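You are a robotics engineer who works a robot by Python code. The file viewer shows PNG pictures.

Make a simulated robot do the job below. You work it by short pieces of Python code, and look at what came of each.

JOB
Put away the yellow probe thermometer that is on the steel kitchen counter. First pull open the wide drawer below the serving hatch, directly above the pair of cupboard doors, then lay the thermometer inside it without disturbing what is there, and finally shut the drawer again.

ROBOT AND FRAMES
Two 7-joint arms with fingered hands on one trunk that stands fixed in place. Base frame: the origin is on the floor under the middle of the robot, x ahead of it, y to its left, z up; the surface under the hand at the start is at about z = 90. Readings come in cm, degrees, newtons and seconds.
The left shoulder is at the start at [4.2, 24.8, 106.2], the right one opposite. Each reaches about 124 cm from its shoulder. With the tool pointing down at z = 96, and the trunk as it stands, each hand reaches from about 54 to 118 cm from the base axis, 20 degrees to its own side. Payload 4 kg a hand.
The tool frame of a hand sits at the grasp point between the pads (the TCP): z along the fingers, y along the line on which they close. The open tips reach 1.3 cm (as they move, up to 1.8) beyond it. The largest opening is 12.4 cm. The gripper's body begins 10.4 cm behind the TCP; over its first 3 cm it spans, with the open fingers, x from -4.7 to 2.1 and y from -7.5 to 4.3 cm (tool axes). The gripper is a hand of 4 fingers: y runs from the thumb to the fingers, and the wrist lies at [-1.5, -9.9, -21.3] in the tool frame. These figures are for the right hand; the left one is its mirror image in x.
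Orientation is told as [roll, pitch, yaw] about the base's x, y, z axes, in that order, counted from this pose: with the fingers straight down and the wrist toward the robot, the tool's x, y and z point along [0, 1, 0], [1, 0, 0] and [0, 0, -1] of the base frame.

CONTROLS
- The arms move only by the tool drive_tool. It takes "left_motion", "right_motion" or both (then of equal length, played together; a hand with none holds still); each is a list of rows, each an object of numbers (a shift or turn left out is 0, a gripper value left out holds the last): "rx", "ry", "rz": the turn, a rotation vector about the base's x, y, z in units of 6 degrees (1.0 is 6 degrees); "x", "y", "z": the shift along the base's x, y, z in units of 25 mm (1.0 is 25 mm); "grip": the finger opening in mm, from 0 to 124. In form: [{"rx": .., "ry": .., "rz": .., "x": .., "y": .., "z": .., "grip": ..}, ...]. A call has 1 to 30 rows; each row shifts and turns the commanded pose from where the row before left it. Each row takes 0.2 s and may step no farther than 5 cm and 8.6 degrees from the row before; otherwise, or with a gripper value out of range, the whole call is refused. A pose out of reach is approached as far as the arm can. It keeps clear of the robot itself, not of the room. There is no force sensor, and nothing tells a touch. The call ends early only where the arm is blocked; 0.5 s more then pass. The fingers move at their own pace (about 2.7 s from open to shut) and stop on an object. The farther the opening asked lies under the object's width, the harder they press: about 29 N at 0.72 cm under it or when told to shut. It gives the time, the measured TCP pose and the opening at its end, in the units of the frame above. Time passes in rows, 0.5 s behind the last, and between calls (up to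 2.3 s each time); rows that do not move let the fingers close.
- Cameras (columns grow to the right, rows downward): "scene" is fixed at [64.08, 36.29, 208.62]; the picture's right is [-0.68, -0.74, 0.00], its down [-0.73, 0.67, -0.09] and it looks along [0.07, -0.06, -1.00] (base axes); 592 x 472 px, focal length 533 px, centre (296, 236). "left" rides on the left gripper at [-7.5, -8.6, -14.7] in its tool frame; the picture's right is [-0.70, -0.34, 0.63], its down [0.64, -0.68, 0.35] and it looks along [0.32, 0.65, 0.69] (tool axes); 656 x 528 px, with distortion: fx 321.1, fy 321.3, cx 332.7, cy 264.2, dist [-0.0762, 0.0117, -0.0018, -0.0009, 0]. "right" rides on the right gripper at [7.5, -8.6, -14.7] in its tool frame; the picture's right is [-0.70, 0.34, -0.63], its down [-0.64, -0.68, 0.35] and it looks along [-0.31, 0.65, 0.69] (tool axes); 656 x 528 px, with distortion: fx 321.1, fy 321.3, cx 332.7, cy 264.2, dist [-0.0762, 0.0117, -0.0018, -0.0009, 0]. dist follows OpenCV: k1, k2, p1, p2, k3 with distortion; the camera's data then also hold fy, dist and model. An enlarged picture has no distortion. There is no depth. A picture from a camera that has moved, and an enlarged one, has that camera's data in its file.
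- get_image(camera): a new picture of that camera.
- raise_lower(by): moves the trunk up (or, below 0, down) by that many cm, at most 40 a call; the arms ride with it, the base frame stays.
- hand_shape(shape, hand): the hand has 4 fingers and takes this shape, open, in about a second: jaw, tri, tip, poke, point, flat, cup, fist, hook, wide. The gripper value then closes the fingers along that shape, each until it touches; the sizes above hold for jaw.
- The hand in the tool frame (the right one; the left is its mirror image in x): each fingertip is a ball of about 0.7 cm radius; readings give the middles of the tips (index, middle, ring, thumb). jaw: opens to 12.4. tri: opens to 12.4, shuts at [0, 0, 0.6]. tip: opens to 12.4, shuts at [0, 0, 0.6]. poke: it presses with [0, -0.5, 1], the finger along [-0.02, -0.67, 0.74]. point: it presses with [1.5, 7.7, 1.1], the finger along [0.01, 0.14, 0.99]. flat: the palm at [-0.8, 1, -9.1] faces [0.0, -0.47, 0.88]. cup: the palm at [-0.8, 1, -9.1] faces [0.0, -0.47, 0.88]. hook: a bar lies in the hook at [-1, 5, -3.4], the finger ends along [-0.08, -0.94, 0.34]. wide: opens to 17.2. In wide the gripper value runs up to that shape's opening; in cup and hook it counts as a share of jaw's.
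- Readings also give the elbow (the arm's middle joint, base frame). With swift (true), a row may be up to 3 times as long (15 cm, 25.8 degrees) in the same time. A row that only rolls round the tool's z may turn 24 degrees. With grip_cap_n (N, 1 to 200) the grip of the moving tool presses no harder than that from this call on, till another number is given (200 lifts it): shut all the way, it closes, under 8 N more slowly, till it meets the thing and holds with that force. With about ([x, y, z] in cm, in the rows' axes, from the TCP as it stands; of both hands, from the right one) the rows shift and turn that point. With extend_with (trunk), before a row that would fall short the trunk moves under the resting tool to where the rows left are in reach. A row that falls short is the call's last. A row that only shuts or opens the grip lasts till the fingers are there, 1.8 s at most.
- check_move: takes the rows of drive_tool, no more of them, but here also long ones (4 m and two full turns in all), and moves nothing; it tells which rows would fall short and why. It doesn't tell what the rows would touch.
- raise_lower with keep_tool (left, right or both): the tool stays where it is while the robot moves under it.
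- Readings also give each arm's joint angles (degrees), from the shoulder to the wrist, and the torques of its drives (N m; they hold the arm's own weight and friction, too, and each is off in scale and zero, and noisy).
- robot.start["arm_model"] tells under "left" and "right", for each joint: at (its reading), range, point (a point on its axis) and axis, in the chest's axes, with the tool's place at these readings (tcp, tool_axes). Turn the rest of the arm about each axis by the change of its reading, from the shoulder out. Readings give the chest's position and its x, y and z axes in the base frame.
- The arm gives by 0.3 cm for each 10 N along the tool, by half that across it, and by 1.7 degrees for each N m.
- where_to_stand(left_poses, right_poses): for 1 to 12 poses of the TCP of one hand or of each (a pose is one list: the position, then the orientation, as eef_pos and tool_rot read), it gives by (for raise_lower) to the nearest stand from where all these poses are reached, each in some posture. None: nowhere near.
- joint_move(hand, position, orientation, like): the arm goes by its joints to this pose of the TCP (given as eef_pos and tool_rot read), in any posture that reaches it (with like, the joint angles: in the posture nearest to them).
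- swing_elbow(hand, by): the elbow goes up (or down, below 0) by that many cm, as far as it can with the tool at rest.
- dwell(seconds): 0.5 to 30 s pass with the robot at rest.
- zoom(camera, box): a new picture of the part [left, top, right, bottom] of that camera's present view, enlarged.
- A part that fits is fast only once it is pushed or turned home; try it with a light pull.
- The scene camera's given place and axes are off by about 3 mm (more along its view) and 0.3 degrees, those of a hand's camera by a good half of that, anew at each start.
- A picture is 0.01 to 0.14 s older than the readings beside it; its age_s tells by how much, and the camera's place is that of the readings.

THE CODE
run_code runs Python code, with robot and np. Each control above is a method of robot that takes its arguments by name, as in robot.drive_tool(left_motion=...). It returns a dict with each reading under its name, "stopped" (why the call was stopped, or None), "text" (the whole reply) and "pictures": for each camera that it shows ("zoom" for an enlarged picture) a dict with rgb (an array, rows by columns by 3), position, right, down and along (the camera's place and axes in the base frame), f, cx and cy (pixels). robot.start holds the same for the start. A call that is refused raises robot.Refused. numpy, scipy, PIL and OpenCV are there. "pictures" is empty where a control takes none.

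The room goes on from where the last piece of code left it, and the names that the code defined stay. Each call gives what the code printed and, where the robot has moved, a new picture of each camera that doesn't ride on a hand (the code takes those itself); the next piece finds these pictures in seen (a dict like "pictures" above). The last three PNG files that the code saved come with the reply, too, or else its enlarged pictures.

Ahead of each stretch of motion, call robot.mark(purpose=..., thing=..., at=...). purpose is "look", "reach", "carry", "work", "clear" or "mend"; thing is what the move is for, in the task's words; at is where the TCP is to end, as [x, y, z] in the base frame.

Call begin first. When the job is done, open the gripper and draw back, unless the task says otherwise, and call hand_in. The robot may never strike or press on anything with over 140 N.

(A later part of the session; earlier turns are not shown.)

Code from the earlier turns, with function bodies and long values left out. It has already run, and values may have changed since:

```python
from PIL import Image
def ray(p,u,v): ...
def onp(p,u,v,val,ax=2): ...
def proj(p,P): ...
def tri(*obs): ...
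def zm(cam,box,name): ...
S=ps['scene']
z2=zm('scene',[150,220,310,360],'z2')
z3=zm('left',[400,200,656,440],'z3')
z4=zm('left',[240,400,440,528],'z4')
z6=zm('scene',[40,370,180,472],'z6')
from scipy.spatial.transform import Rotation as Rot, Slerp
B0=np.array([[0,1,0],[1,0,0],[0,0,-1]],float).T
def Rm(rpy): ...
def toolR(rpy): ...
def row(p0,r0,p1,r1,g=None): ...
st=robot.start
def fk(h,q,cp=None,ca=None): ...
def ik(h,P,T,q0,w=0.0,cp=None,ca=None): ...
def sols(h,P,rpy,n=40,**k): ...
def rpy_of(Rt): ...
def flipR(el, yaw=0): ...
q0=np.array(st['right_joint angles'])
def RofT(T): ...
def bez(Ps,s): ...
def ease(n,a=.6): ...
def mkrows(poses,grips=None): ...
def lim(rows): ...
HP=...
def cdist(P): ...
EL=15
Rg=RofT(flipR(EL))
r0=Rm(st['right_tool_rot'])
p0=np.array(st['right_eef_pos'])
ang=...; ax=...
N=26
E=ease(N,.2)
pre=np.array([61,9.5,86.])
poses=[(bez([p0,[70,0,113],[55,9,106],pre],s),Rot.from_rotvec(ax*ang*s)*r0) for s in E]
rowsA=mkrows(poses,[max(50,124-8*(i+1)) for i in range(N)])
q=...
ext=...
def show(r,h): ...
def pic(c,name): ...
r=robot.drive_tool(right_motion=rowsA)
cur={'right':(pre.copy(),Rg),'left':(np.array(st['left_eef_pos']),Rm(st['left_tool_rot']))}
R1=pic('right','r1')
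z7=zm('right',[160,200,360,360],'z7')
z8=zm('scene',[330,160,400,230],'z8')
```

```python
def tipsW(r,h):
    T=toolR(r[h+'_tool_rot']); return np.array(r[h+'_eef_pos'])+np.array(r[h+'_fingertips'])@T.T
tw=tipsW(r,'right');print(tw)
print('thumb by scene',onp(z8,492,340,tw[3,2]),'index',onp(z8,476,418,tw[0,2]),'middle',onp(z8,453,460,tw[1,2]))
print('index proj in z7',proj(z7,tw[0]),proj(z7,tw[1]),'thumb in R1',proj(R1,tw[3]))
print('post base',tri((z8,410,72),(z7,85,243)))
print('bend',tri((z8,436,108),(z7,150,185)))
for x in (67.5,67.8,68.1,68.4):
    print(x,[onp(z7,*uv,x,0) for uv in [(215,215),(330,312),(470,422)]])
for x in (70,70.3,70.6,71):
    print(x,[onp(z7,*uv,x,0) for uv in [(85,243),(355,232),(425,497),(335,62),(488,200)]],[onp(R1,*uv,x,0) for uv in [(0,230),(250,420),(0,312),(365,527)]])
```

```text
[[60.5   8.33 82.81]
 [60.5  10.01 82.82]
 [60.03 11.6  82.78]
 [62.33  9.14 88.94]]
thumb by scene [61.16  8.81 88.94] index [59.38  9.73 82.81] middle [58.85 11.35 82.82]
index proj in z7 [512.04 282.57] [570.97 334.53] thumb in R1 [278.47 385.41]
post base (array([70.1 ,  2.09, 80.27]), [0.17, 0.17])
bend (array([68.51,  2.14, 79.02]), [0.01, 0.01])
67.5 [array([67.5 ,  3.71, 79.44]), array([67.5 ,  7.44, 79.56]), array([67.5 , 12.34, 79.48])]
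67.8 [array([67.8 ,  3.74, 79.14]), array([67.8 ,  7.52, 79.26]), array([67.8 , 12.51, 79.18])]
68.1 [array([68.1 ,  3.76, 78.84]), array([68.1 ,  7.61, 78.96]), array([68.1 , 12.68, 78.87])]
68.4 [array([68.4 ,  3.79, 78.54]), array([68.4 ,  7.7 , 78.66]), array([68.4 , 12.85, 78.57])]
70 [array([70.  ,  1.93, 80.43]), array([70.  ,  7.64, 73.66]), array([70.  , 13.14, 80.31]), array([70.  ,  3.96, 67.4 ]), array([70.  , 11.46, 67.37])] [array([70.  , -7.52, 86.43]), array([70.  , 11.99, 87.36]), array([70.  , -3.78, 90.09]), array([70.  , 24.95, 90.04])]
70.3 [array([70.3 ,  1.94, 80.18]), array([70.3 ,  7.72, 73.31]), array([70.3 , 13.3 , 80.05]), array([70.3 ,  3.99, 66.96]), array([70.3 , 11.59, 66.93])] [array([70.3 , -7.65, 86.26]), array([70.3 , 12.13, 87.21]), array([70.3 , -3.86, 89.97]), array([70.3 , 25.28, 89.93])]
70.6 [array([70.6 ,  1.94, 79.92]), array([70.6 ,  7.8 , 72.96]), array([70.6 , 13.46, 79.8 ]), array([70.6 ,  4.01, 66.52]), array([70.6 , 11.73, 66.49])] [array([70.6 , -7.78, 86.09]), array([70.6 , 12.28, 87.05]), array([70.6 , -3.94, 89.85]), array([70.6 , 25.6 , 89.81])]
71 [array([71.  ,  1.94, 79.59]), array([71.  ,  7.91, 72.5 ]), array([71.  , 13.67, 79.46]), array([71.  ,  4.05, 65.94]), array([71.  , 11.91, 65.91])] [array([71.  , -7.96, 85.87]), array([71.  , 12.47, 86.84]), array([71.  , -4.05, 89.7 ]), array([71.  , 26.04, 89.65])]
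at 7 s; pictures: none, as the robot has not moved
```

```python
def fixS(p):
    p=dict(p); c=np.array(S['position'])
    a=np.array([59.8,9.96,85])-c; b=a+np.array([1.16,0.28,0])*.7
    rv=np.cross(a,b)/np.linalg.norm(a)/np.linalg.norm(b); M=Rot.from_rotvec(rv).as_matrix()
    for k in('right','down','along'):p[k]=M@np.array(p[k])
    p['position']=c+np.array([1.16,.28,0])*.3
    return p
z8f=fixS(z8);z2f=fixS(z2);Sf=fixS(S);z6f=fixS(z6)
print(onp(z8f,492,340,tw[3,2]),onp(z8f,476,418,tw[1,2]),onp(z8f,453,460,tw[2,2]))
print('bend',tri((z8f,436,108),(z7,150,185)))
for z in (77,78,79): print(z,[onp(z8f,*uv,z) for uv in [(410,72),(155,307),(415,143),(228,320),(320,230)]])
for x in (69,69.3,69.6): print(x,[onp(z7,*uv,x,0) for uv in [(215,215),(330,312),(470,422)]],'edges',onp(z7,345,298,x,0),onp(z7,315,326,x,0))
for x in (72,72.5,73,73.5):
    print(x,[onp(z7,*uv,x,0) for uv in [(85,243),(355,232),(425,497)]],[onp(R1,*uv,x,0) for uv in [(0,230),(250,420),(482,450)]],[onp(z3,*uv,x,0) for uv in [(196,243),(238,267)]])
print('edge',[onp(R1,*uv,90) for uv in [(0,312),(365,527)]],[onp(Sf,*uv,90) for uv in [(498,61),(55,468)]])
print('tip',tri((z2f,131,367),(z3,62,238)));print('probe root',tri((z2f,179,189),(z3,123,87)))
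print(tri((z6f,256,299),(z4,277,168)),tri((z6f,272,335),(z4,286,225)))
```

```text
[62.29  9.09 88.94] [60.55 10.01 82.82] [60.02 11.62 82.78]
bend (array([69.76,  2.13, 77.81]), [0.01, 0.01])
77 [array([71.44,  1.69, 77.  ]), array([71.39, 14.69, 77.  ]), array([69.36,  3.39, 77.  ]), array([69.21, 13.03, 77.  ]), array([69.37,  8.23, 77.  ])]
78 [array([71.38,  1.96, 78.  ]), array([71.34, 14.85, 78.  ]), array([69.33,  3.64, 78.  ]), array([69.17, 13.21, 78.  ]), array([69.33,  8.44, 78.  ])]
79 [array([71.33,  2.22, 79.  ]), array([71.28, 15.02, 79.  ]), array([69.29,  3.9 , 79.  ]), array([69.14, 13.39, 79.  ]), array([69.29,  8.65, 79.  ])]
69 [array([69.  ,  3.85, 77.93]), array([69.  ,  7.88, 78.06]), array([69.  , 13.18, 77.97])] edges [69.    8.07 77.26] [69.    7.7  78.81]
69.3 [array([69.3 ,  3.88, 77.63]), array([69.3 ,  7.97, 77.75]), array([69.3 , 13.35, 77.66])] edges [69.3   8.16 76.95] [69.3   7.79 78.52]
69.6 [array([69.6 ,  3.91, 77.33]), array([69.6 ,  8.06, 77.45]), array([69.6 , 13.52, 77.36])] edges [69.6   8.25 76.64] [69.6   7.88 78.23]
72 [array([72.  ,  1.94, 78.74]), array([72.  ,  8.18, 71.33]), array([72.  , 14.2 , 78.61])] [array([72.  , -8.4 , 85.31]), array([72.  , 12.95, 86.33]), array([72.  , 53.31, 71.23])] [array([72.  , 55.61, 84.06]), array([72.  , 55.19, 74.5 ])]
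72.5 [array([72.5 ,  1.94, 78.32]), array([72.5 ,  8.32, 70.75]), array([72.5 , 14.47, 78.19])] [array([72.5 , -8.62, 85.03]), array([72.5 , 13.19, 86.07]), array([72.5 , 54.42, 70.65])] [array([72.5 , 55.75, 82.72]), array([72.5 , 55.32, 72.89])]
73 [array([73.  ,  1.94, 77.9 ]), array([73.  ,  8.46, 70.17]), array([73.  , 14.73, 77.76])] [array([73.  , -8.84, 84.75]), array([73.  , 13.42, 85.81]), array([73.  , 55.53, 70.06])] [array([73.  , 55.89, 81.38]), array([73.  , 55.45, 71.28])]
73.5 [array([73.5 ,  1.94, 77.48]), array([73.5 ,  8.59, 69.59]), array([73.5 , 15.  , 77.34])] [array([73.5 , -9.07, 84.47]), array([73.5 , 13.66, 85.55]), array([73.5 , 56.64, 69.48])] [array([73.5 , 56.03, 80.04]), array([73.5 , 55.58, 69.67])]
edge [array([70.23, -3.84, 90.  ]), array([70.11, 25.07, 90.  ])] [array([ 71.33, -32.13,  90.  ]), array([ 71.03, 101.62,  90.  ])]
tip (array([74.75, 61.64, 91.72]), [0.03, 0.03])
probe root (array([81.3 , 51.92, 91.35]), [0.12, 0.12])
(array([71.45, 94.95, 76.39]), [0.67, 0.67]) (array([69.07, 96.68, 74.6 ]), [0.25, 0.25])
at 7 s; pictures: none, as the robot has not moved
```

```python
G=np.array([70.0,8.2,77.5])
poses=[(bez([pre,[62,8.2,79.6],G],s),Rg) for s in ease(8,.6)]
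rowsB=mkrows(poses,[50]*8);print(lim(rowsB))
for xe in (50,46,43,40):
    print(xe,robot.check_move(right_motion=rowsB+[row(G,Rg,[xe,G[1],G[2]],Rg)])['text'].split('\n')[0])
for x in (70,60,50,45):
    for ez in (0,):
        q,e=ik('right',np.array([x,8.2,77.5]),flipR(EL),r['right_joint angles'],w=.02);print(x,np.round(q),round(e,2),np.round(fk('right',q)[2][[3,5]]).tolist())
```

```text
(np.float64(2.488237547086587), np.float64(0.0))
50 every row is in reach
46 every row is in reach
43 every row is in reach
40 every row is in reach
70 [  93.   18. -100.  114. -138.   88.  101.] 0.02 [[54.0, -38.0, 100.0], [52.0, 10.0, 93.0]]
60 [  91.   17. -101.  125. -139.   97.  110.] 0.01 [[55.0, -36.0, 99.0], [42.0, 10.0, 93.0]]
50 [  89.   12. -102.  133. -139.  106.  119.] 0.02 [[55.0, -32.0, 97.0], [32.0, 10.0, 93.0]]
45 [  88.    9. -103.  137. -139.  112.  124.] 0.03 [[55.0, -29.0, 95.0], [27.0, 10.0, 93.0]]
at 7 s; pictures: scene
```

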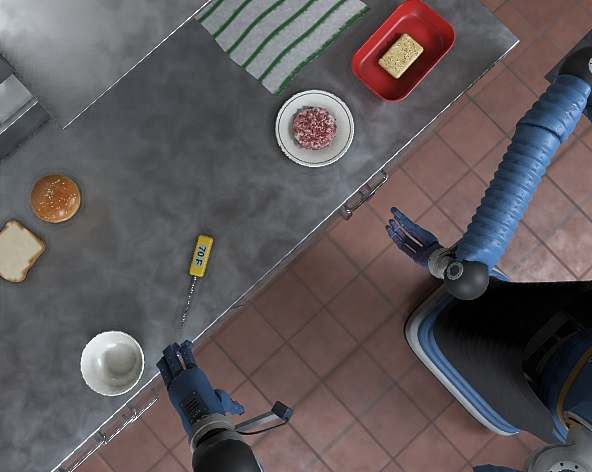

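```python
robot.mark(purpose='reach',thing='handle of the wide drawer',at=G.tolist())
r=robot.drive_tool(right_motion=rowsB);show(r,'right')
R2=pic('right','r2')
z9=zm('right',[230,220,430,400],'z9')
z10=zm('scene',[330,160,410,230],'z10')
print(proj(z9,[69.3,5,77.7]),proj(z9,[69.3,9,77.7]))
```

```text
t 8.5 stopped None
  eef_pos [69.79, 7.86, 77.68]
  tool_rot [1.7, 75.0, -178.6]
  width 4.93
  joint angles [92.8, 18.9, -99.5, 115.5, -138.0, 88.9, 100.9]
  joint torques [40.85, 0.96, 16.86, 3.36, -1.12, 0.22, -0.49]
  elbow [54.31, -38.43, 100.42]
  fingertips [[0.8, 3.19, 0.53], [-0.88, 3.17, 0.51], [-2.47, 3.32, 0.06], [0.03, -3.21, 0.7]]
  chest [0.78, 0.47, 106.63]
[177.04 230.82] [329.57 355.83]
at 9 s; pictures: scene, r2.png, z9.png, z10.png
```

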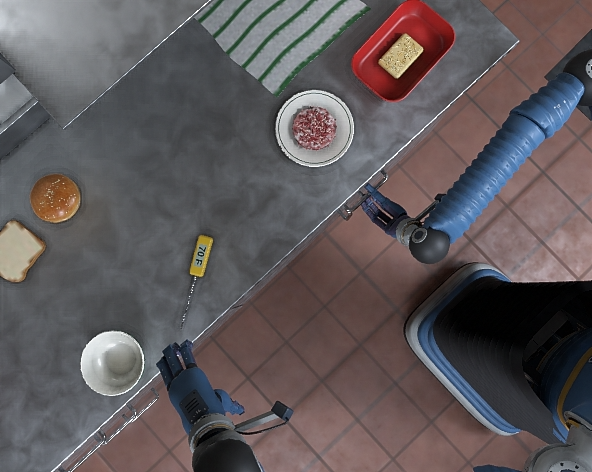

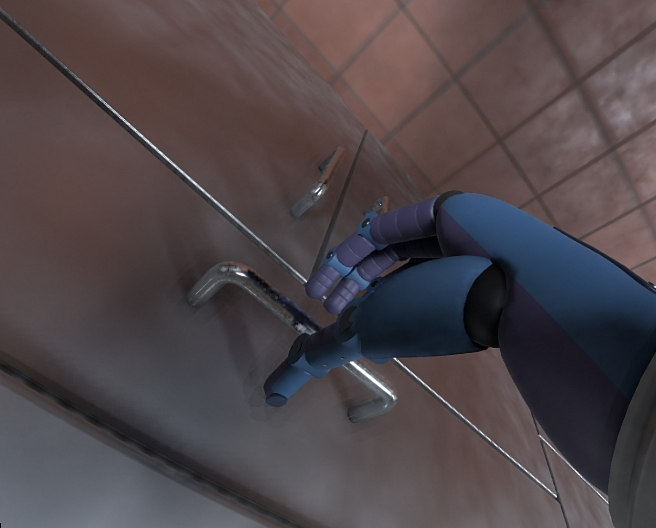

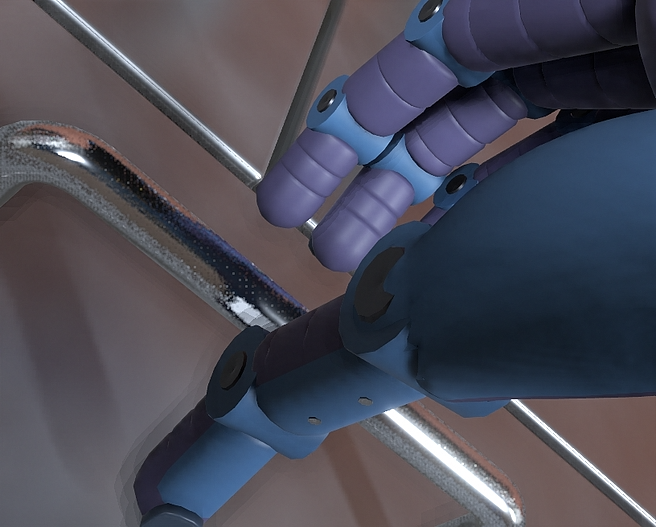

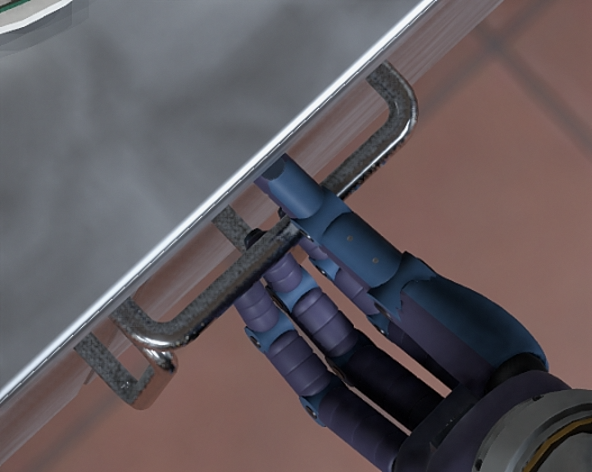

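```python
G2=G+np.array([0.4,0,-0.1])
r=robot.drive_tool(right_motion=[row(G,Rg,G2,Rg,35),{'grip':0}]);show(r,'right')
z9=zm('right',[230,220,430,400],'z9')
z10=zm('scene',[330,160,410,230],'z10')
```

```text
t 11.4 stopped None
  eef_pos [70.41, 8.03, 77.86]
  tool_rot [2.0, 74.9, -178.1]
  width 0.68
  joint angles [92.9, 18.9, -99.3, 114.9, -137.6, 88.6, 100.3]
  joint torques [34.81, -2.23, 11.82, 3.56, 0.86, -0.17, -0.37]
  elbow [54.19, -38.26, 100.45]
  fingertips [[0.71, 0.14, 0.33], [-0.88, -0.34, 0.34], [-2.52, 0.1, 0.09], [-0.07, -1.29, 0.86]]
  chest [0.74, 0.45, 106.64]
at 11 s; pictures: scene, z9.png, z10.png
```

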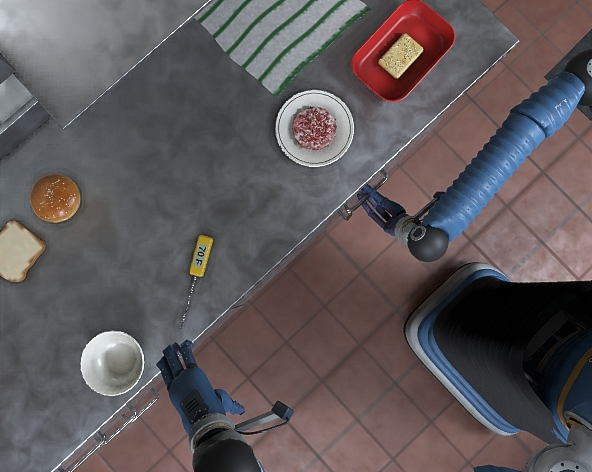

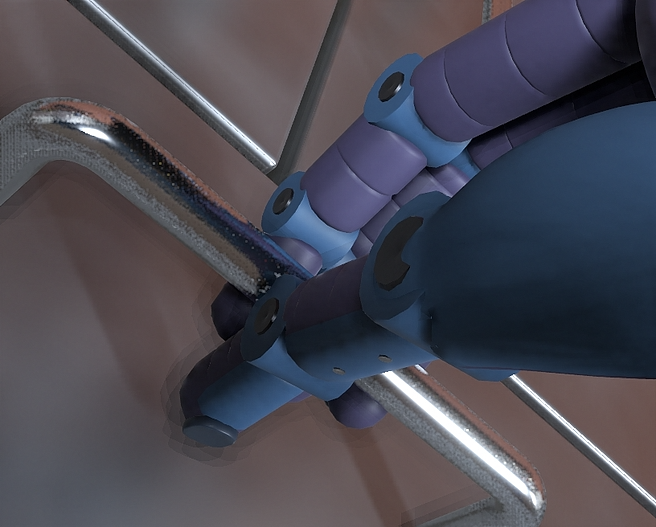

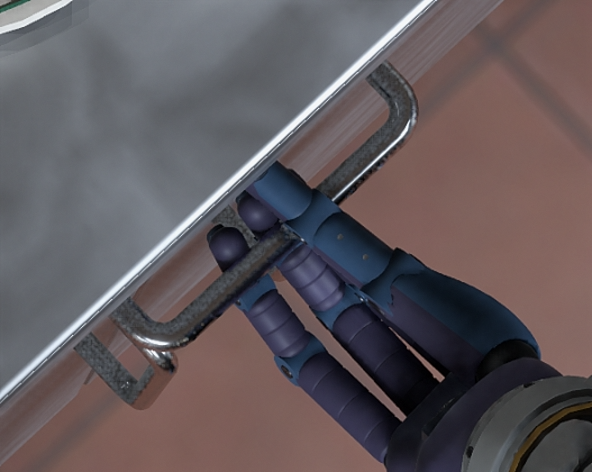

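```python
G3=G2+np.array([-26,0,0])
robot.mark(purpose='work',thing='wide drawer (pull open)',at=G3.tolist())
poses=[(G2+(G3-G2)*s,Rg) for s in ease(16,.75)]
rowsC=mkrows(poses);print(lim(rowsC))
r=robot.drive_tool(right_motion=rowsC);show(r,'right')
R3=pic('right','r3');L3=pic('left','l3')
```

```text
(np.float64(2.812666218055398), np.float64(0.0))
t 15.0 stopped None
  eef_pos [44.34, 7.95, 77.88]
  tool_rot [0.4, 74.8, 180.0]
  width 0.62
  joint angles [97.0, 6.1, -108.7, 138.5, -132.7, 105.9, 133.5]
  joint torques [29.65, -1.94, 9.02, 4.91, 0.95, -1.08, -0.22]
  elbow [55.92, -26.61, 103.27]
  fingertips [[0.68, 0.08, 0.3], [-0.88, -0.34, 0.34], [-2.61, 0.06, 0.12], [-0.14, -1.28, 0.9]]
  chest [0.63, 0.44, 106.69]
at 15 s; pictures: scene, r3.png, l3.png
```

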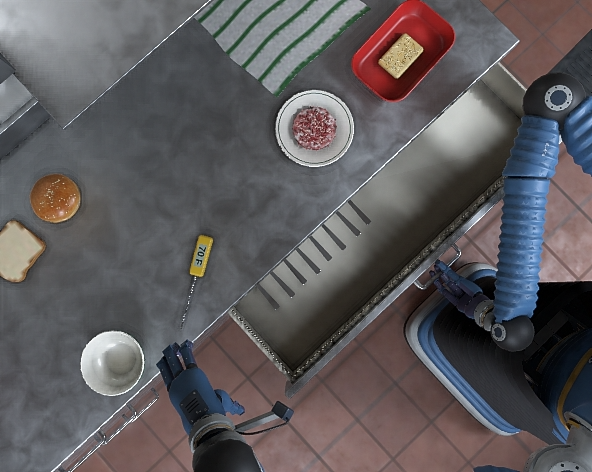

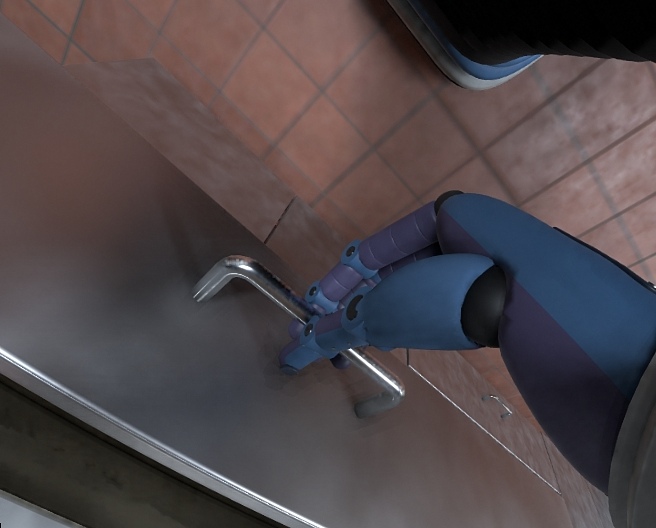

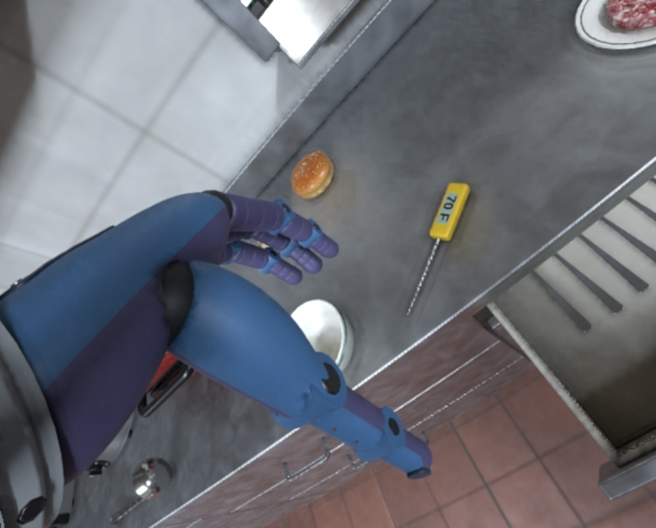

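```python
za=fixS(zm('scene',[215,180,455,410],'za'))
zb=zm('left',[460,160,656,510],'zb')
zc=zm('left',[380,160,520,330],'zc')
```

```text
at 15 s; pictures: za.png, zb.png, zc.png
```

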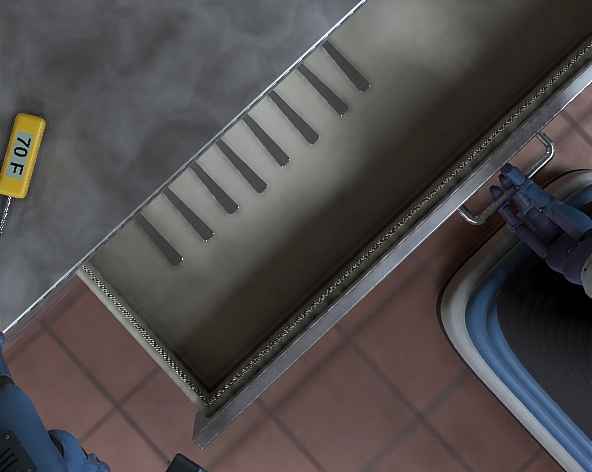

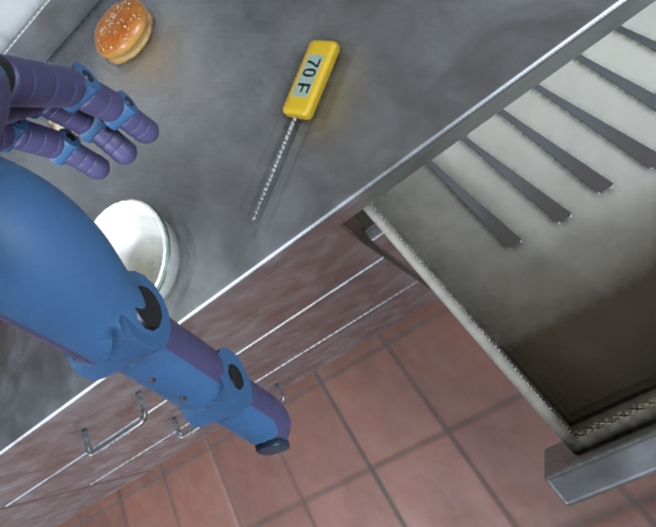

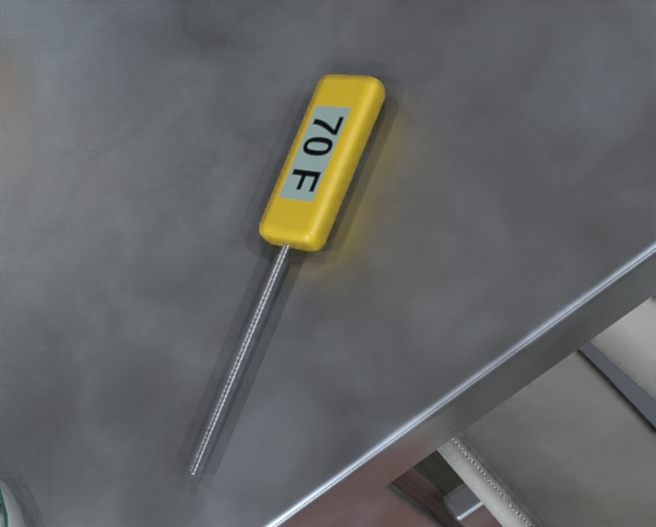

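```python
for a,b in [((177,262),(513,243)),((209,236),(562,217)),((233,210),(604,187))]:
    print('cutlery end',tri((za,*a),(zb,*b)))
print('floor corner',tri((za,208,390),(zb,572,425)))
print('front top outer',tri((za,203,449),(zb,568,503)),'inner',tri((za,193,438),(zb,545,478)))
for z in (72,74):
    print(z,[onp(za,*uv,z) for uv in [(177,262),(262,189),(365,87),(208,390),(400,215),(560,72)]])
print('side wall top',[onp(za,*uv,83) for uv in [(90,268),(205,400),(400,232)]])
# thermometer
print('display corners',[tri((z2f,*a),(zc,*b)) for a,b in [((191,81),(317,106)),((219,86),(351,108)),((202,160),(313,201)),((174,155),(280,198))]])
for z in (91.5,92):
  print(z,[onp(z2f,*uv,z) for uv in [(190,49),(240,59),(204,193),(158,184),(179,189),(131,367)]])
  print(z,[onp(zc,*uv,z) for uv in [(317,106),(351,108),(313,201),(280,198)]])
```

```text
cutlery end (array([64.14, 44.41, 73.18]), [0.21, 0.21])
cutlery end (array([63.9 , 39.4 , 72.61]), [0.28, 0.28])
cutlery end (array([64.23, 35.01, 72.8 ]), [0.24, 0.24])
floor corner (array([49.76, 52.25, 70.01]), [0.06, 0.06])
front top outer (array([46.56, 55.92, 80.38]), [0.27, 0.27]) inner (array([48.36, 55.88, 81.46]), [0.26, 0.26])
72 [array([63.99, 44.32, 72.  ]), array([63.51, 30.43, 72.  ]), array([64.16, 12.21, 72.  ]), array([49.91, 52.  , 72.  ]), array([49.55, 19.97, 72.  ]), array([48.98, -7.15, 72.  ])]
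74 [array([64.  , 44.21, 74.  ]), array([63.52, 30.52, 74.  ]), array([64.17, 12.56, 74.  ]), array([50.12, 51.77, 74.  ]), array([49.77, 20.21, 74.  ]), array([49.21, -6.51, 74.  ])]
side wall top [array([70.23, 51.46, 83.  ]), array([50.49, 51.74, 83.  ]), array([49.34, 22.62, 83.  ])]
display corners [(array([85.93, 46.53, 91.98]), [0.05, 0.05]), (array([84.5 , 45.49, 91.92]), [0.13, 0.13]), (array([81.59, 49.53, 92.26]), [0.19, 0.19]), (array([83.06, 50.59, 92.16]), [0.11, 0.11])]
91.5 [array([87.63, 45.18, 91.5 ]), array([84.92, 43.2 , 91.5 ]), array([79.96, 50.75, 91.5 ]), array([82.43, 52.58, 91.5 ]), array([81.26, 51.78, 91.5 ]), array([74.77, 61.66, 91.5 ])]
91.5 [array([86.34, 46.53, 91.5 ]), array([84.87, 45.56, 91.5 ]), array([82.19, 49.7 , 91.5 ]), array([83.57, 50.7 , 91.5 ])]
92 [array([87.53, 45.15, 92.  ]), array([84.83, 43.17, 92.  ]), array([79.9 , 50.69, 92.  ]), array([82.35, 52.51, 92.  ]), array([81.19, 51.72, 92.  ]), array([74.73, 61.55, 92.  ])]
92 [array([85.94, 46.58, 92.  ]), array([84.49, 45.63, 92.  ]), array([81.84, 49.71, 92.  ]), array([83.21, 50.7 , 92.  ])]
at 15 s; pictures: none, as the robot has not moved
```

```python
print('front top edge',[onp(R3,*uv,47,0) for uv in [(0,352),(318,527)]])
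def RL(yaw,pitch): return Rot.from_euler('z',yaw,degrees=True)*Rot.from_euler('y',pitch,degrees=True)
pL0,rL0=cur['left']
TH=np.array([83.6,47.9,91.7]); Rp=RL(33.2,3); Rd=RL(0,3)
preL=TH+[0,0,6]
def path(p_ctrl,ra,rb,n,a=.6,rs=None):
    sl=Slerp([0,1],Rot.concatenate([ra,rb]))
    return [(bez(p_ctrl,s),sl(min(1,max(0,s if rs is None else rs(s))))) for s in ease(n,a)]
posesD=path([pL0,[80,49.5,113],preL],rL0,Rp,13)
rowsD=mkrows(posesD,[max(55,124-10*(i+1)) for i in range(13)]);print(lim(rowsD))
PL=np.array([58.6,29,73.8])
W=[(preL,Rp),(TH,Rp),(TH+[0,0,7],Rp),(np.array([58.6,31,98]),Rd),(np.array([58.6,29,84]),Rd),(PL,Rd)]
print(robot.check_move(left_motion=rowsD+mkrows(W))['text'])
q=np.array(r['left_joint angles'])
for p,rr in [posesD[6]]+W:
    q,e=ik('left',p,rr.as_matrix()@B0,q,w=.02);print(p,np.round(q),round(e,2),np.round(fk('left',q)[2][[3,5]]).tolist())
```

```text
front top edge [array([47.  , -2.42, 85.31]), array([47.  , 13.07, 85.32])]
(np.float64(3.6836959262156714), np.float64(4.0871027231836905))
every row is in reach
left fingertips at the last pose, as now bent (base frame): [[65.4, 28.1, 73.2], [65.4, 29.8, 73.2], [65.5, 31.5, 73.7], [51.6, 28.8, 74.3]]
[ 75.28  51.87 111.27] [  79.   54.  -28.   97.   54. -108.   32.] 0.03 [[35.0, 66.0, 99.0], [66.0, 51.0, 133.0]]
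[83.6 47.9 97.7] [  73.   47.  -35.   92.   39. -105.   49.] 0.02 [[39.0, 61.0, 93.0], [75.0, 44.0, 120.0]]
[83.6 47.9 91.7] [  68.   48.  -35.   93.   38. -101.   51.] 0.01 [[37.0, 62.0, 90.0], [75.0, 44.0, 114.0]]
[83.6 47.9 98.7] [  74.   47.  -35.   91.   39. -106.   49.] 0.01 [[39.0, 61.0, 94.0], [75.0, 44.0, 121.0]]
[58.6 31.  98. ] [  63.   55.  -27.  131.   63. -109.   51.] 0.04 [[32.0, 66.0, 91.0], [50.0, 32.0, 120.0]]
[58.6 29.  84. ] [ 49.  57. -32. 134.  50. -98.  53.] 0.03 [[26.0, 67.0, 85.0], [50.0, 30.0, 106.0]]
[58.6 29.  73.8] [ 40.  58. -36. 132.  41. -88.  53.] 0.02 [[22.0, 68.0, 82.0], [50.0, 30.0, 96.0]]
at 15 s; pictures: scene
```

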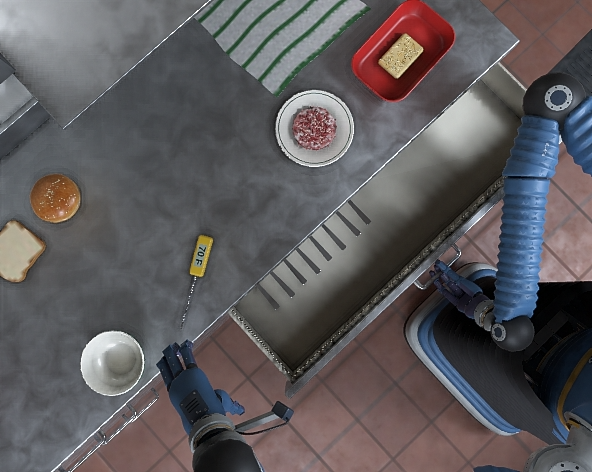

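```python
robot.mark(purpose='reach',thing='yellow probe thermometer',at=TH.tolist())
r=robot.drive_tool(left_motion=rowsD);show(r,'left');print(r['right_eef_pos'])
L4=pic('left','l4')
c=proj(L4,[83.6,47.9,91]);print(c)
zd=zm('left',[int(c[0]-110),int(c[1]-100),int(c[0]+110),int(c[1]+100)],'zd')
```

```text
t 18.8 stopped None
  eef_pos [83.38, 47.67, 97.85]
  tool_rot [-0.2, 3.2, 33.1]
  width 5.52
  joint angles [77.3, 49.9, -41.2, 92.6, 43.9, -103.7, 53.1]
  joint torques [27.52, 8.02, 20.94, 6.09, -0.74, 0.64, 0.15]
  elbow [38.21, 63.2, 95.95]
  fingertips [[-0.76, 3.41, 0.51], [0.92, 3.5, 0.44], [2.47, 3.55, -0.03], [-0.01, -3.59, 0.64]]
  chest [0.79, 0.45, 106.79]
[44.39, 7.93, 77.81]
[403.5  346.88]
at 19 s; pictures: scene, l4.png, zd.png
```

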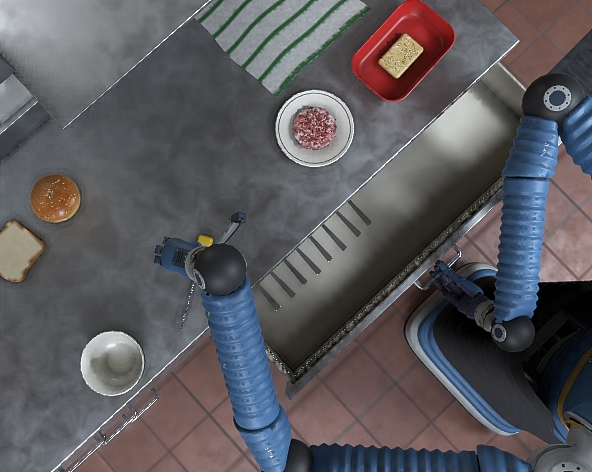

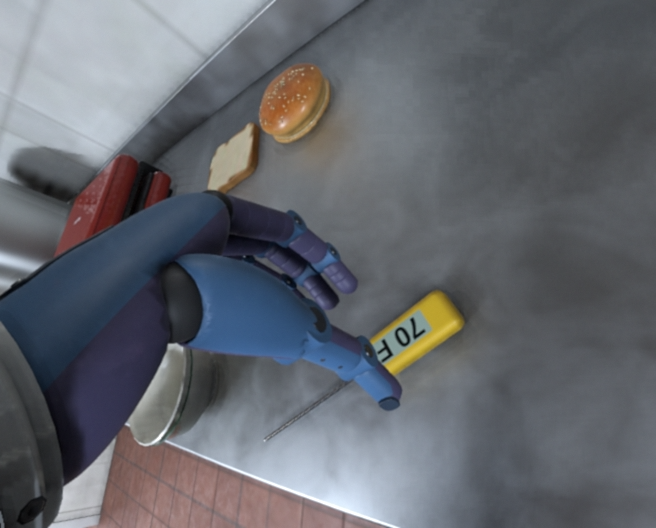

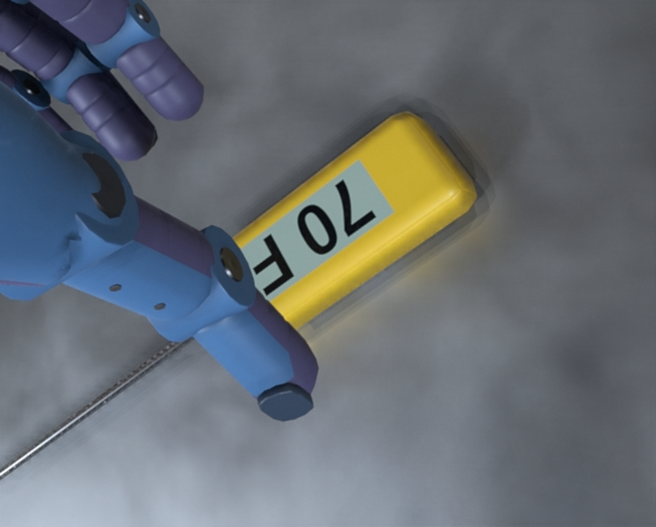

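```python
print(tri((zd,359,160),(zc,317,106)),tri((zd,359,160),(z2f,191,81)),tri((zd,359,160),(zc,317,106),(z2f,191,81)))
print(tri((zd,393,211),(zc,351,108)),tri((zd,393,211),(z2f,219,86)),tri((zd,393,211),(zc,351,108),(z2f,219,86)))
print(tri((zd,268,301),(zc,313,201)),tri((zd,268,301),(z2f,202,160)))
print('tip',tri((L4,264,441),(zc,192,474)),tri((L4,264,441),(z2f,131,367)))
for z in (91.6,91.8,92):print(z,[onp(zd,*uv,z) for uv in [(359,160),(393,211),(268,301)]])
print('bottom edge near',[onp(zd,*uv,90.2) for uv in [(470,212),(305,326)]])
tl=tipsW(r,'left');print(tl,[proj(zd,t) for t in tl])
```

```text
(array([86.23, 46.48, 91.54]), [0.08, 0.08]) (array([86.14, 46.54, 91.28]), [0.09, 0.09]) (array([86.1 , 46.48, 91.65]), [0.12, 0.11, 0.13])
(array([84.74, 45.53, 91.58]), [0.07, 0.07]) (array([84.56, 45.37, 91.8 ]), [0.09, 0.09]) (array([84.62, 45.46, 91.71]), [0.07, 0.15, 0.15])
(array([82.36, 49.62, 91.11]), [0.11, 0.11]) (array([82.02, 49.55, 90.9 ]), [0.28, 0.28])
tip (array([75.11, 61.88, 90.91]), [0.08, 0.08]) (array([74.94, 61.86, 90.79]), [0.11, 0.11])
91.6 [array([86.16, 46.39, 91.6 ]), array([84.69, 45.46, 91.6 ]), array([82.25, 49.24, 91.6 ])]
91.8 [array([86.11, 46.3 , 91.8 ]), array([84.66, 45.38, 91.8 ]), array([82.24, 49.13, 91.8 ])]
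92 [array([86.06, 46.22, 92.  ]), array([84.62, 45.3 , 92.  ]), array([82.23, 49.01, 92.  ])]
bottom edge near [array([84.83, 43.86, 90.2 ]), array([81.67, 48.78, 90.2 ])]
[[86.62 48.88 97.15]
 [85.79 50.33 97.21]
 [85.   51.68 97.67]
 [80.35 45.68 97.41]] [array([174.52, 103.6 ]), array([125.77, 140.52]), array([ 72.77, 170.25]), array([279.09, 382.53])]
at 19 s; pictures: none, as the robot has not moved
```

```python
dl=np.array([0.62,0.48,-6.25]); TH2=preL+dl
robot.mark(purpose='reach',thing='yellow probe thermometer',at=[84.0,48.15,91.6])
rows=mkrows([(bez([preL,preL+[.62,.48,-2.5],TH2],s),Rp) for s in ease(6,.7)])
r=robot.drive_tool(left_motion=rows+[{'grip':0}],grip_cap_n=14);show(r,'left')
L5=pic('left','l5')
ze=zm('left',[230,200,450,420],'ze')
```

```text
t 21.7 stopped None
  eef_pos [84.17, 48.21, 91.68]
  tool_rot [-0.3, 3.2, 33.3]
  width 3.39
  joint angles [72.2, 50.6, -41.2, 92.8, 42.3, -99.1, 54.1]
  joint torques [26.32, 10.88, 21.11, 6.54, -0.75, 0.6, 0.15]
  elbow [36.72, 63.38, 93.37]
  fingertips [[-0.86, 2.38, 0.56], [0.93, 2.29, 0.43], [2.51, 2.23, 0.08], [0.04, -2.39, 0.63]]
  chest [0.74, 0.3, 106.67]
at 22 s; pictures: scene, l5.png, ze.png
```

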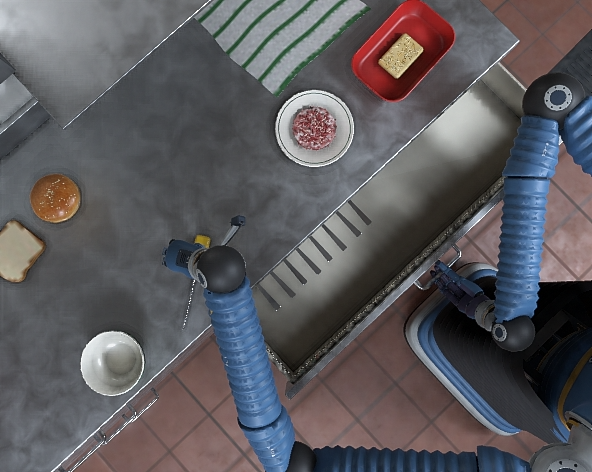

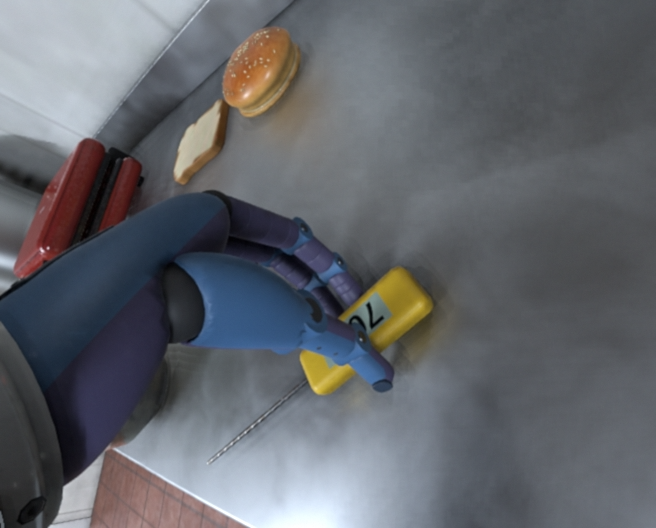

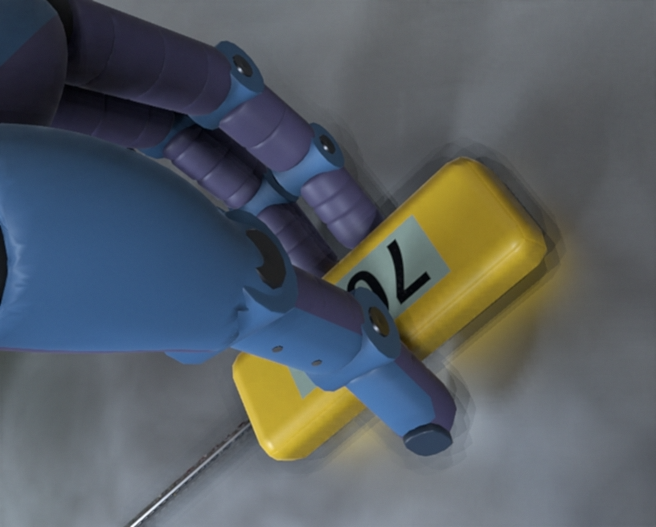

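```python
HOV=np.array([58.6,28.5,79.])
ctrl=[TH2,TH2+[0,0,11],[66,36,103],[57,28.5,104],[58.6,28.5,96],HOV]
posesE=path(ctrl,Rp,Rd,20,.7,rs=lambda s:(s-.1)/.6)
rowsE=mkrows(posesE);print(lim(rowsE))
HL=np.array([[x,y,z] for x in(-2.4,4.7) for y,z in [(6.3,-4),(3.3,1.2),(-3.3,1.2),(-6.5,-10.4),(5.5,-9)]]+[[-7.5,-10.5,-13],[-4.6,0,1.7],[16.5,0,1.2]])
def boxd(P,lo,hi): return np.linalg.norm(np.maximum(np.maximum(np.array(lo)-P,P-np.array(hi)),0),axis=1).min()
for p,rr in posesE:
    P=p+HL@(rr.as_matrix()@B0).T
    print(np.round(p,1),'counter',round(boxd(P,[71,-50,86],[130,150,90]),1),'front',round(boxd(P,[47,-39,70],[50,56,85.3]),1),'side',round(boxd(P,[47,51.5,70],[72,54,84]),1))
print(robot.check_move(left_motion=rowsE)['text'].split('\n')[0])
```

```text
(np.float64(4.7559126131406675), np.float64(4.671633282104978))
[84.2 48.4 91.4] counter 0.0 front 26.3 side 9.4
[84.2 48.4 92.3] counter 0.6 front 26.5 side 10.0
[84.  48.2 93.2] counter 1.5 front 26.5 side 10.6
[83.6 48.  94.4] counter 2.7 front 26.4 side 11.3
[82.8 47.4 95.8] counter 4.1 front 26.0 side 12.2
[81.4 46.4 97.3] counter 5.6 front 25.7 side 13.3
[79.2 44.9 98.8] counter 7.2 front 24.9 side 14.5
[ 76.2  42.7 100.2] counter 8.5 front 23.7 side 15.4
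[ 72.5  40.1 101.1] counter 9.4 front 22.2 side 16.0
[ 68.7  37.3 101.4] counter 9.8 front 20.6 side 16.2
[ 65.2  34.6 101. ] counter 9.9 front 18.4 side 15.8
[62.4 32.3 99.8] counter 9.9 front 16.0 side 14.9
[60.5 30.7 97.8] counter 9.7 front 13.4 side 13.4
[59.3 29.6 95.2] counter 9.3 front 10.7 side 11.4
[58.8 29.  92.2] counter 8.2 front 8.0 side 9.2
[58.6 28.7 89.1] counter 6.5 front 5.9 side 7.4
[58.6 28.6 86.2] counter 5.9 front 5.2 side 6.5
[58.6 28.5 83.8] counter 5.9 front 5.2 side 6.5
[58.6 28.5 81.8] counter 5.9 front 5.2 side 6.5
[58.6 28.5 80.3] counter 6.2 front 5.2 side 6.5
[58.6 28.5 79. ] counter 6.4 front 5.2 side 6.5
every row is in reach
at 22 s; pictures: scene
```

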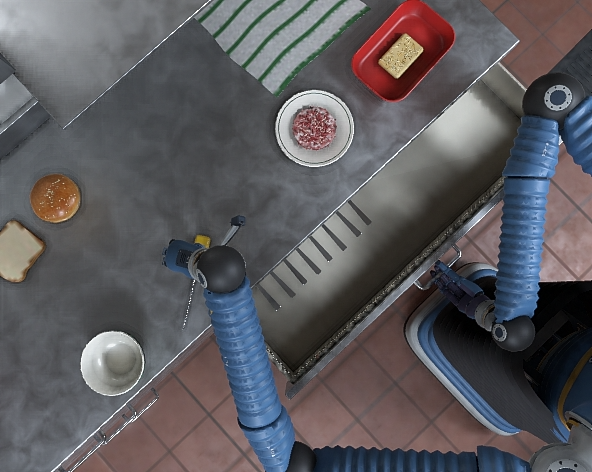

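```python
robot.mark(purpose='carry',thing='yellow probe thermometer',at=[58.6,28.5,74])
posesE=path(ctrl,Rp,Rd,22,.7,rs=lambda s:(s-.1)/.6)
r=robot.drive_tool(left_motion=mkrows(posesE));show(r,'left');print(r['right_eef_pos'])
L6=pic('left','l6')
zf=zm('left',[230,200,450,420],'zf')
zg=fixS(zm('scene',[215,180,455,410],'zg'))
```

```text
t 26.5 stopped None
  eef_pos [58.4, 28.32, 79.34]
  tool_rot [-0.1, 3.3, 0.3]
  width 3.18
  joint angles [57.3, 62.6, -48.9, 134.4, 48.8, -88.3, 60.4]
  joint torques [18.01, 16.2, 20.61, 4.68, -0.98, 0.72, 0.11]
  elbow [25.43, 69.82, 90.42]
  fingertips [[-0.86, 2.38, 0.56], [0.93, 2.29, 0.43], [2.59, 2.18, 0.06], [0.05, -2.22, 0.64]]
  chest [0.68, 0.36, 106.56]
[44.32, 7.96, 77.93]
at 27 s; pictures: scene, l6.png, zf.png, zg.png
```

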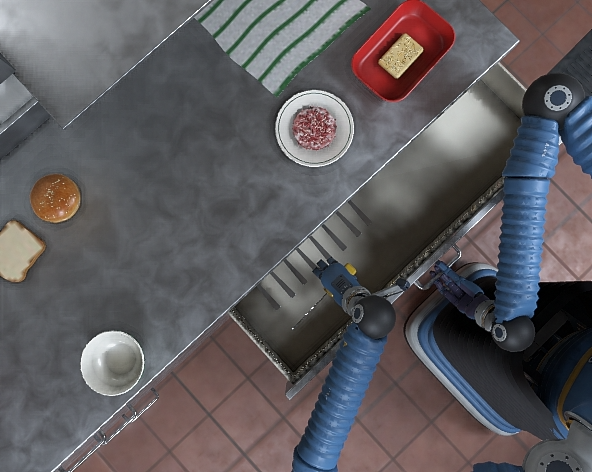

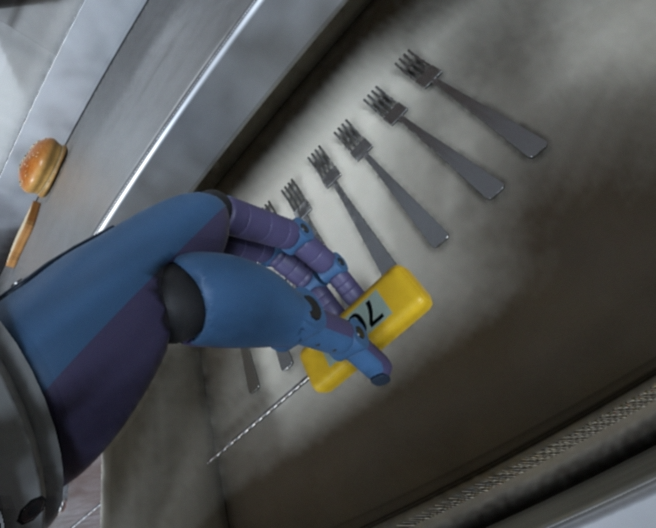

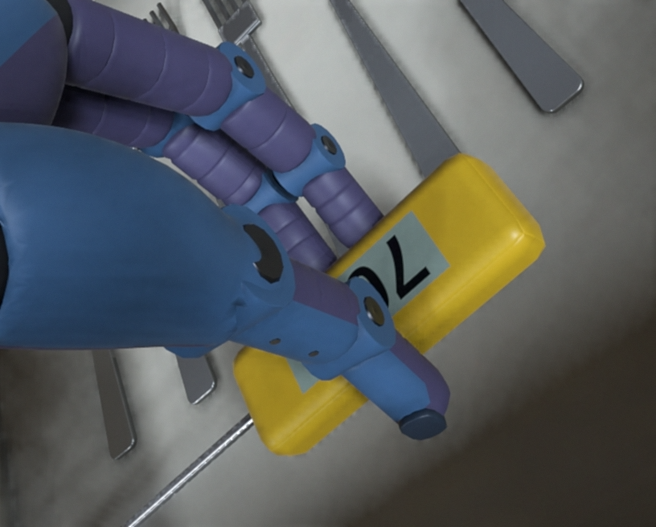

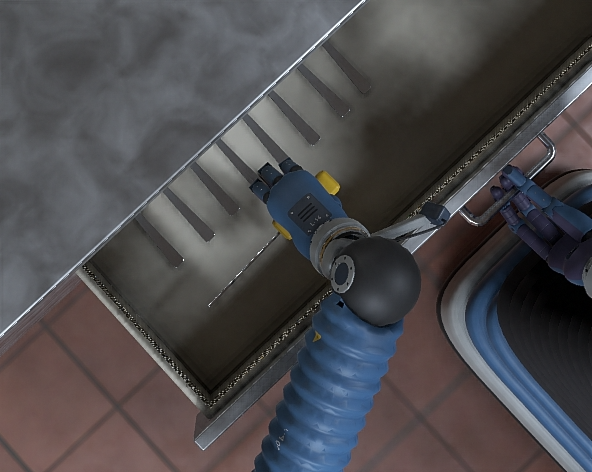

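```python
print('f1',tri((zf,124,454),(zb,513,245)),tri((zf,124,454),(za,178,264)))
print('f2',tri((zf,204,396),(zb,562,219)),tri((zf,204,396),(za,210,238)))
print('f6',tri((zf,565,100),(za,314,142)))
print('f7',tri((L6,497,192),(za,344,112)))
print('f8',tri((L6,541,150),(za,366,88)))
print('probe tip',tri((L6,207,463),(zg,209,305)))
print('tip at pick (z=90.85)',onp(L5,207,463,90.85), 'in hand now', (lambda T5,T6:np.array(r['left_eef_pos'])+T6@T5.T@(onp(L5,207,463,90.85)-np.array([84.17,48.21,91.68])))(toolR([-.3,3.2,33.3]),toolR(r['left_tool_rot'])))
print('camera',L6['position'],onp(zg,436,214,L6['position'][2]),[onp(zg,*uv,L6['position'][2]) for uv in [(449,213),(440,226),(422,210),(432,202)]])
```

```text
f1 (array([64.17, 44.65, 72.28]), [0.11, 0.11]) (array([63.79, 44.33, 72.63]), [0.07, 0.07])
f2 (array([63.94, 39.69, 72.16]), [0.11, 0.11]) (array([63.46, 39.26, 72.72]), [0.05, 0.05])
f6 (array([63.43, 21.73, 72.76]), [0.01, 0.01])
f7 (array([63.65, 16.46, 72.7 ]), [0.05, 0.05])
f8 (array([64.02, 12.38, 72.48]), [0.1, 0.1])
probe tip (array([57.84, 44.5 , 78.84]), [0.07, 0.07])
tip at pick (z=90.85) [74.74 61.9  90.85] in hand now [57.95 44.94 78.57]
camera [50.88 20.85 94.51] [49.55 19.85 94.51] [array([48.72, 18.79, 94.51]), array([48.37, 20.4 , 94.51]), array([50.83, 20.64, 94.51]), array([50.73, 19.3 , 94.51])]
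at 27 s; pictures: none, as the robot has not moved
```

```python
PL=HOV+np.array([-0.2,0,-5.45])
r=robot.drive_tool(left_motion=mkrows([(HOV+(PL-HOV)*s,Rd) for s in ease(6,.8)]));show(r,'left');print(r['right_eef_pos'])
L7=pic('left','l7')
zh=zm('left',[230,200,450,420],'zh')
```

```text
t 28.0 stopped None
  eef_pos [58.39, 28.3, 74.27]
  tool_rot [0.0, 3.1, 0.2]
  width 3.23
  joint angles [52.5, 62.8, -50.8, 133.6, 43.3, -84.2, 61.1]
  joint torques [13.98, 15.96, 14.61, 4.53, 0.38, 0.44, 0.1]
  elbow [23.94, 70.04, 88.9]
  fingertips [[-0.86, 2.38, 0.56], [0.93, 2.29, 0.43], [2.59, 2.18, 0.06], [0.05, -2.22, 0.64]]
  chest [0.71, 0.26, 106.47]
[44.32, 7.96, 77.94]
at 28 s; pictures: scene, l7.png, zh.png
```

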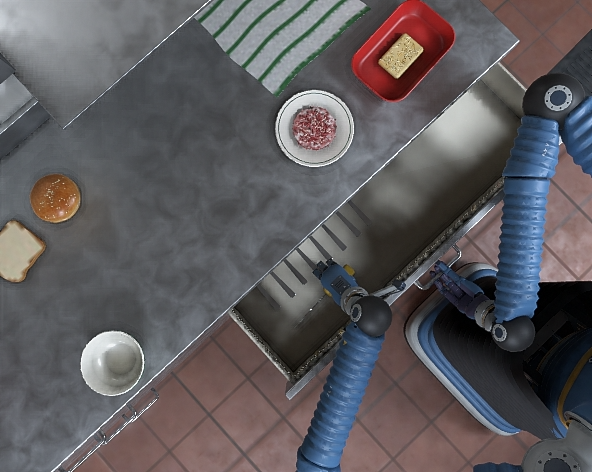

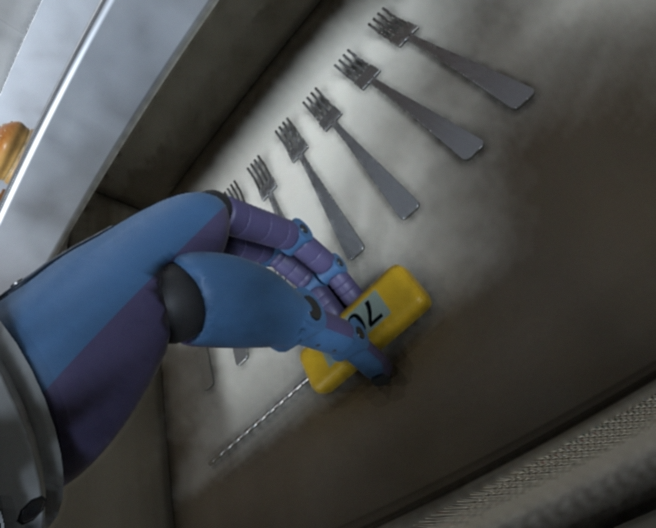

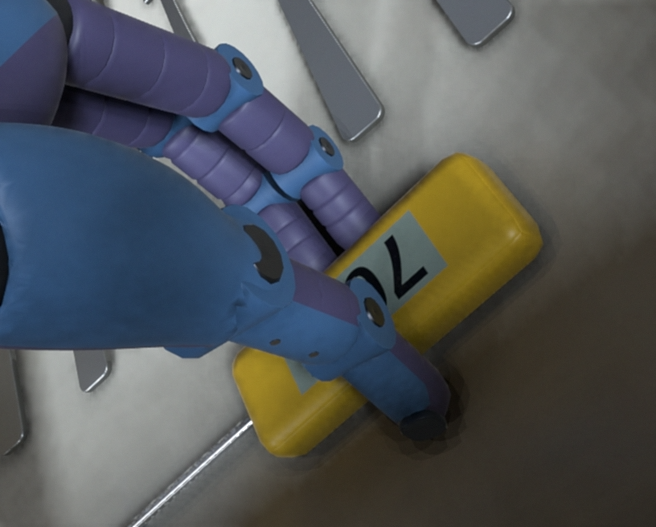

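```python
OUT=np.array([57,42,101.])
robot.mark(purpose='clear',thing='yellow probe thermometer',at=OUT.tolist())
P1=PL+[0,0,.35]
posesF=[(bez([P1,P1+[0,0,14],P1+[0,0,24],OUT],s),Rd) for s in ease(12,.7)]
rowsF=[row(PL,Rd,P1,Rd,47),{'grip':47},{'grip':47}]+mkrows(posesF,[47]*6+[60]*6);print(lim(rowsF))
print(robot.check_move(left_motion=rowsF)['text'].split('\n')[0])
r=robot.drive_tool(left_motion=rowsF);show(r,'left');print(r['right_eef_pos'],r['right_width'])
L8=pic('left','l8')
zi=fixS(zm('scene',[215,180,455,410],'zi'))
```

```text
Traceback (most recent call last):
  File "code30", line 6, in <module>
    rowsF=[row(PL,Rd,P1,Rd,47),{'grip':47},{'grip':47}]+mkrows(posesF,[47]*6+[60]*6);print(lim(rowsF))
                                                                                           ~~~^^^^^^^
  File "code10", line 10, in lim
    def lim(rows): return max(np.linalg.norm([r['x'],r['y'],r['z']])*2.5 for r in rows),max(np.linalg.norm([r['rx'],r['ry'],r['rz']])*6 for r in rows)
                          ~~~^^^^^^^^^^^^^^^^^^^^^^^^^^^^^^^^^^^^^^^^^^^^^^^^^^^^^^^^^^
  File "code10", line 10, in <genexpr>
    def lim(rows): return max(np.linalg.norm([r['x'],r['y'],r['z']])*2.5 for r in rows),max(np.linalg.norm([r['rx'],r['ry'],r['rz']])*6 for r in rows)
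                                              ~^^^^^
KeyError: 'x'
at 28 s; pictures: none, as the robot has not moved
```

```python
up=mkrows(posesF,[47]*12);print(lim(up))
if lim(up)[0]>4.9:
    posesF=[(bez([P1,P1+[0,0,14],P1+[0,0,24],OUT],s),Rd) for s in ease(14,.7)];up=mkrows(posesF,[47]*14);print(lim(up))
rowsF=[row(PL,Rd,P1,Rd,47),{'grip':47}]+up
t=robot.check_move(left_motion=rowsF)['text'].split('\n')[0];print(t)
assert 'every row' in t
robot.mark(purpose='clear',thing='yellow probe thermometer',at=OUT.tolist())
r=robot.drive_tool(left_motion=rowsF);show(r,'left');print(r['right_eef_pos'],r['right_width'])
L8=pic('left','l8')
zi=fixS(zm('scene',[215,180,455,410],'zi'))
```

```text
(np.float64(4.308958350101974), np.float64(0.0))
every row is in reach
t 31.1 stopped None
  eef_pos [56.85, 41.92, 101.32]
  tool_rot [-0.1, 3.3, 0.2]
  width 4.6
  joint angles [69.5, 74.9, -33.0, 128.3, 75.9, -94.2, 45.4]
  joint torques [14.82, 13.99, 19.68, -3.03, -0.8, 0.68, 0.14]
  elbow [18.96, 74.58, 101.12]
  fingertips [[-0.8, 2.96, 0.47], [0.89, 2.94, 0.38], [2.63, 3.18, -0.05], [0.01, -3.15, 0.75]]
  chest [0.56, 0.55, 106.61]
[44.31, 7.94, 77.95] 0.38
at 31 s; pictures: scene, l8.png, zi.png
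```

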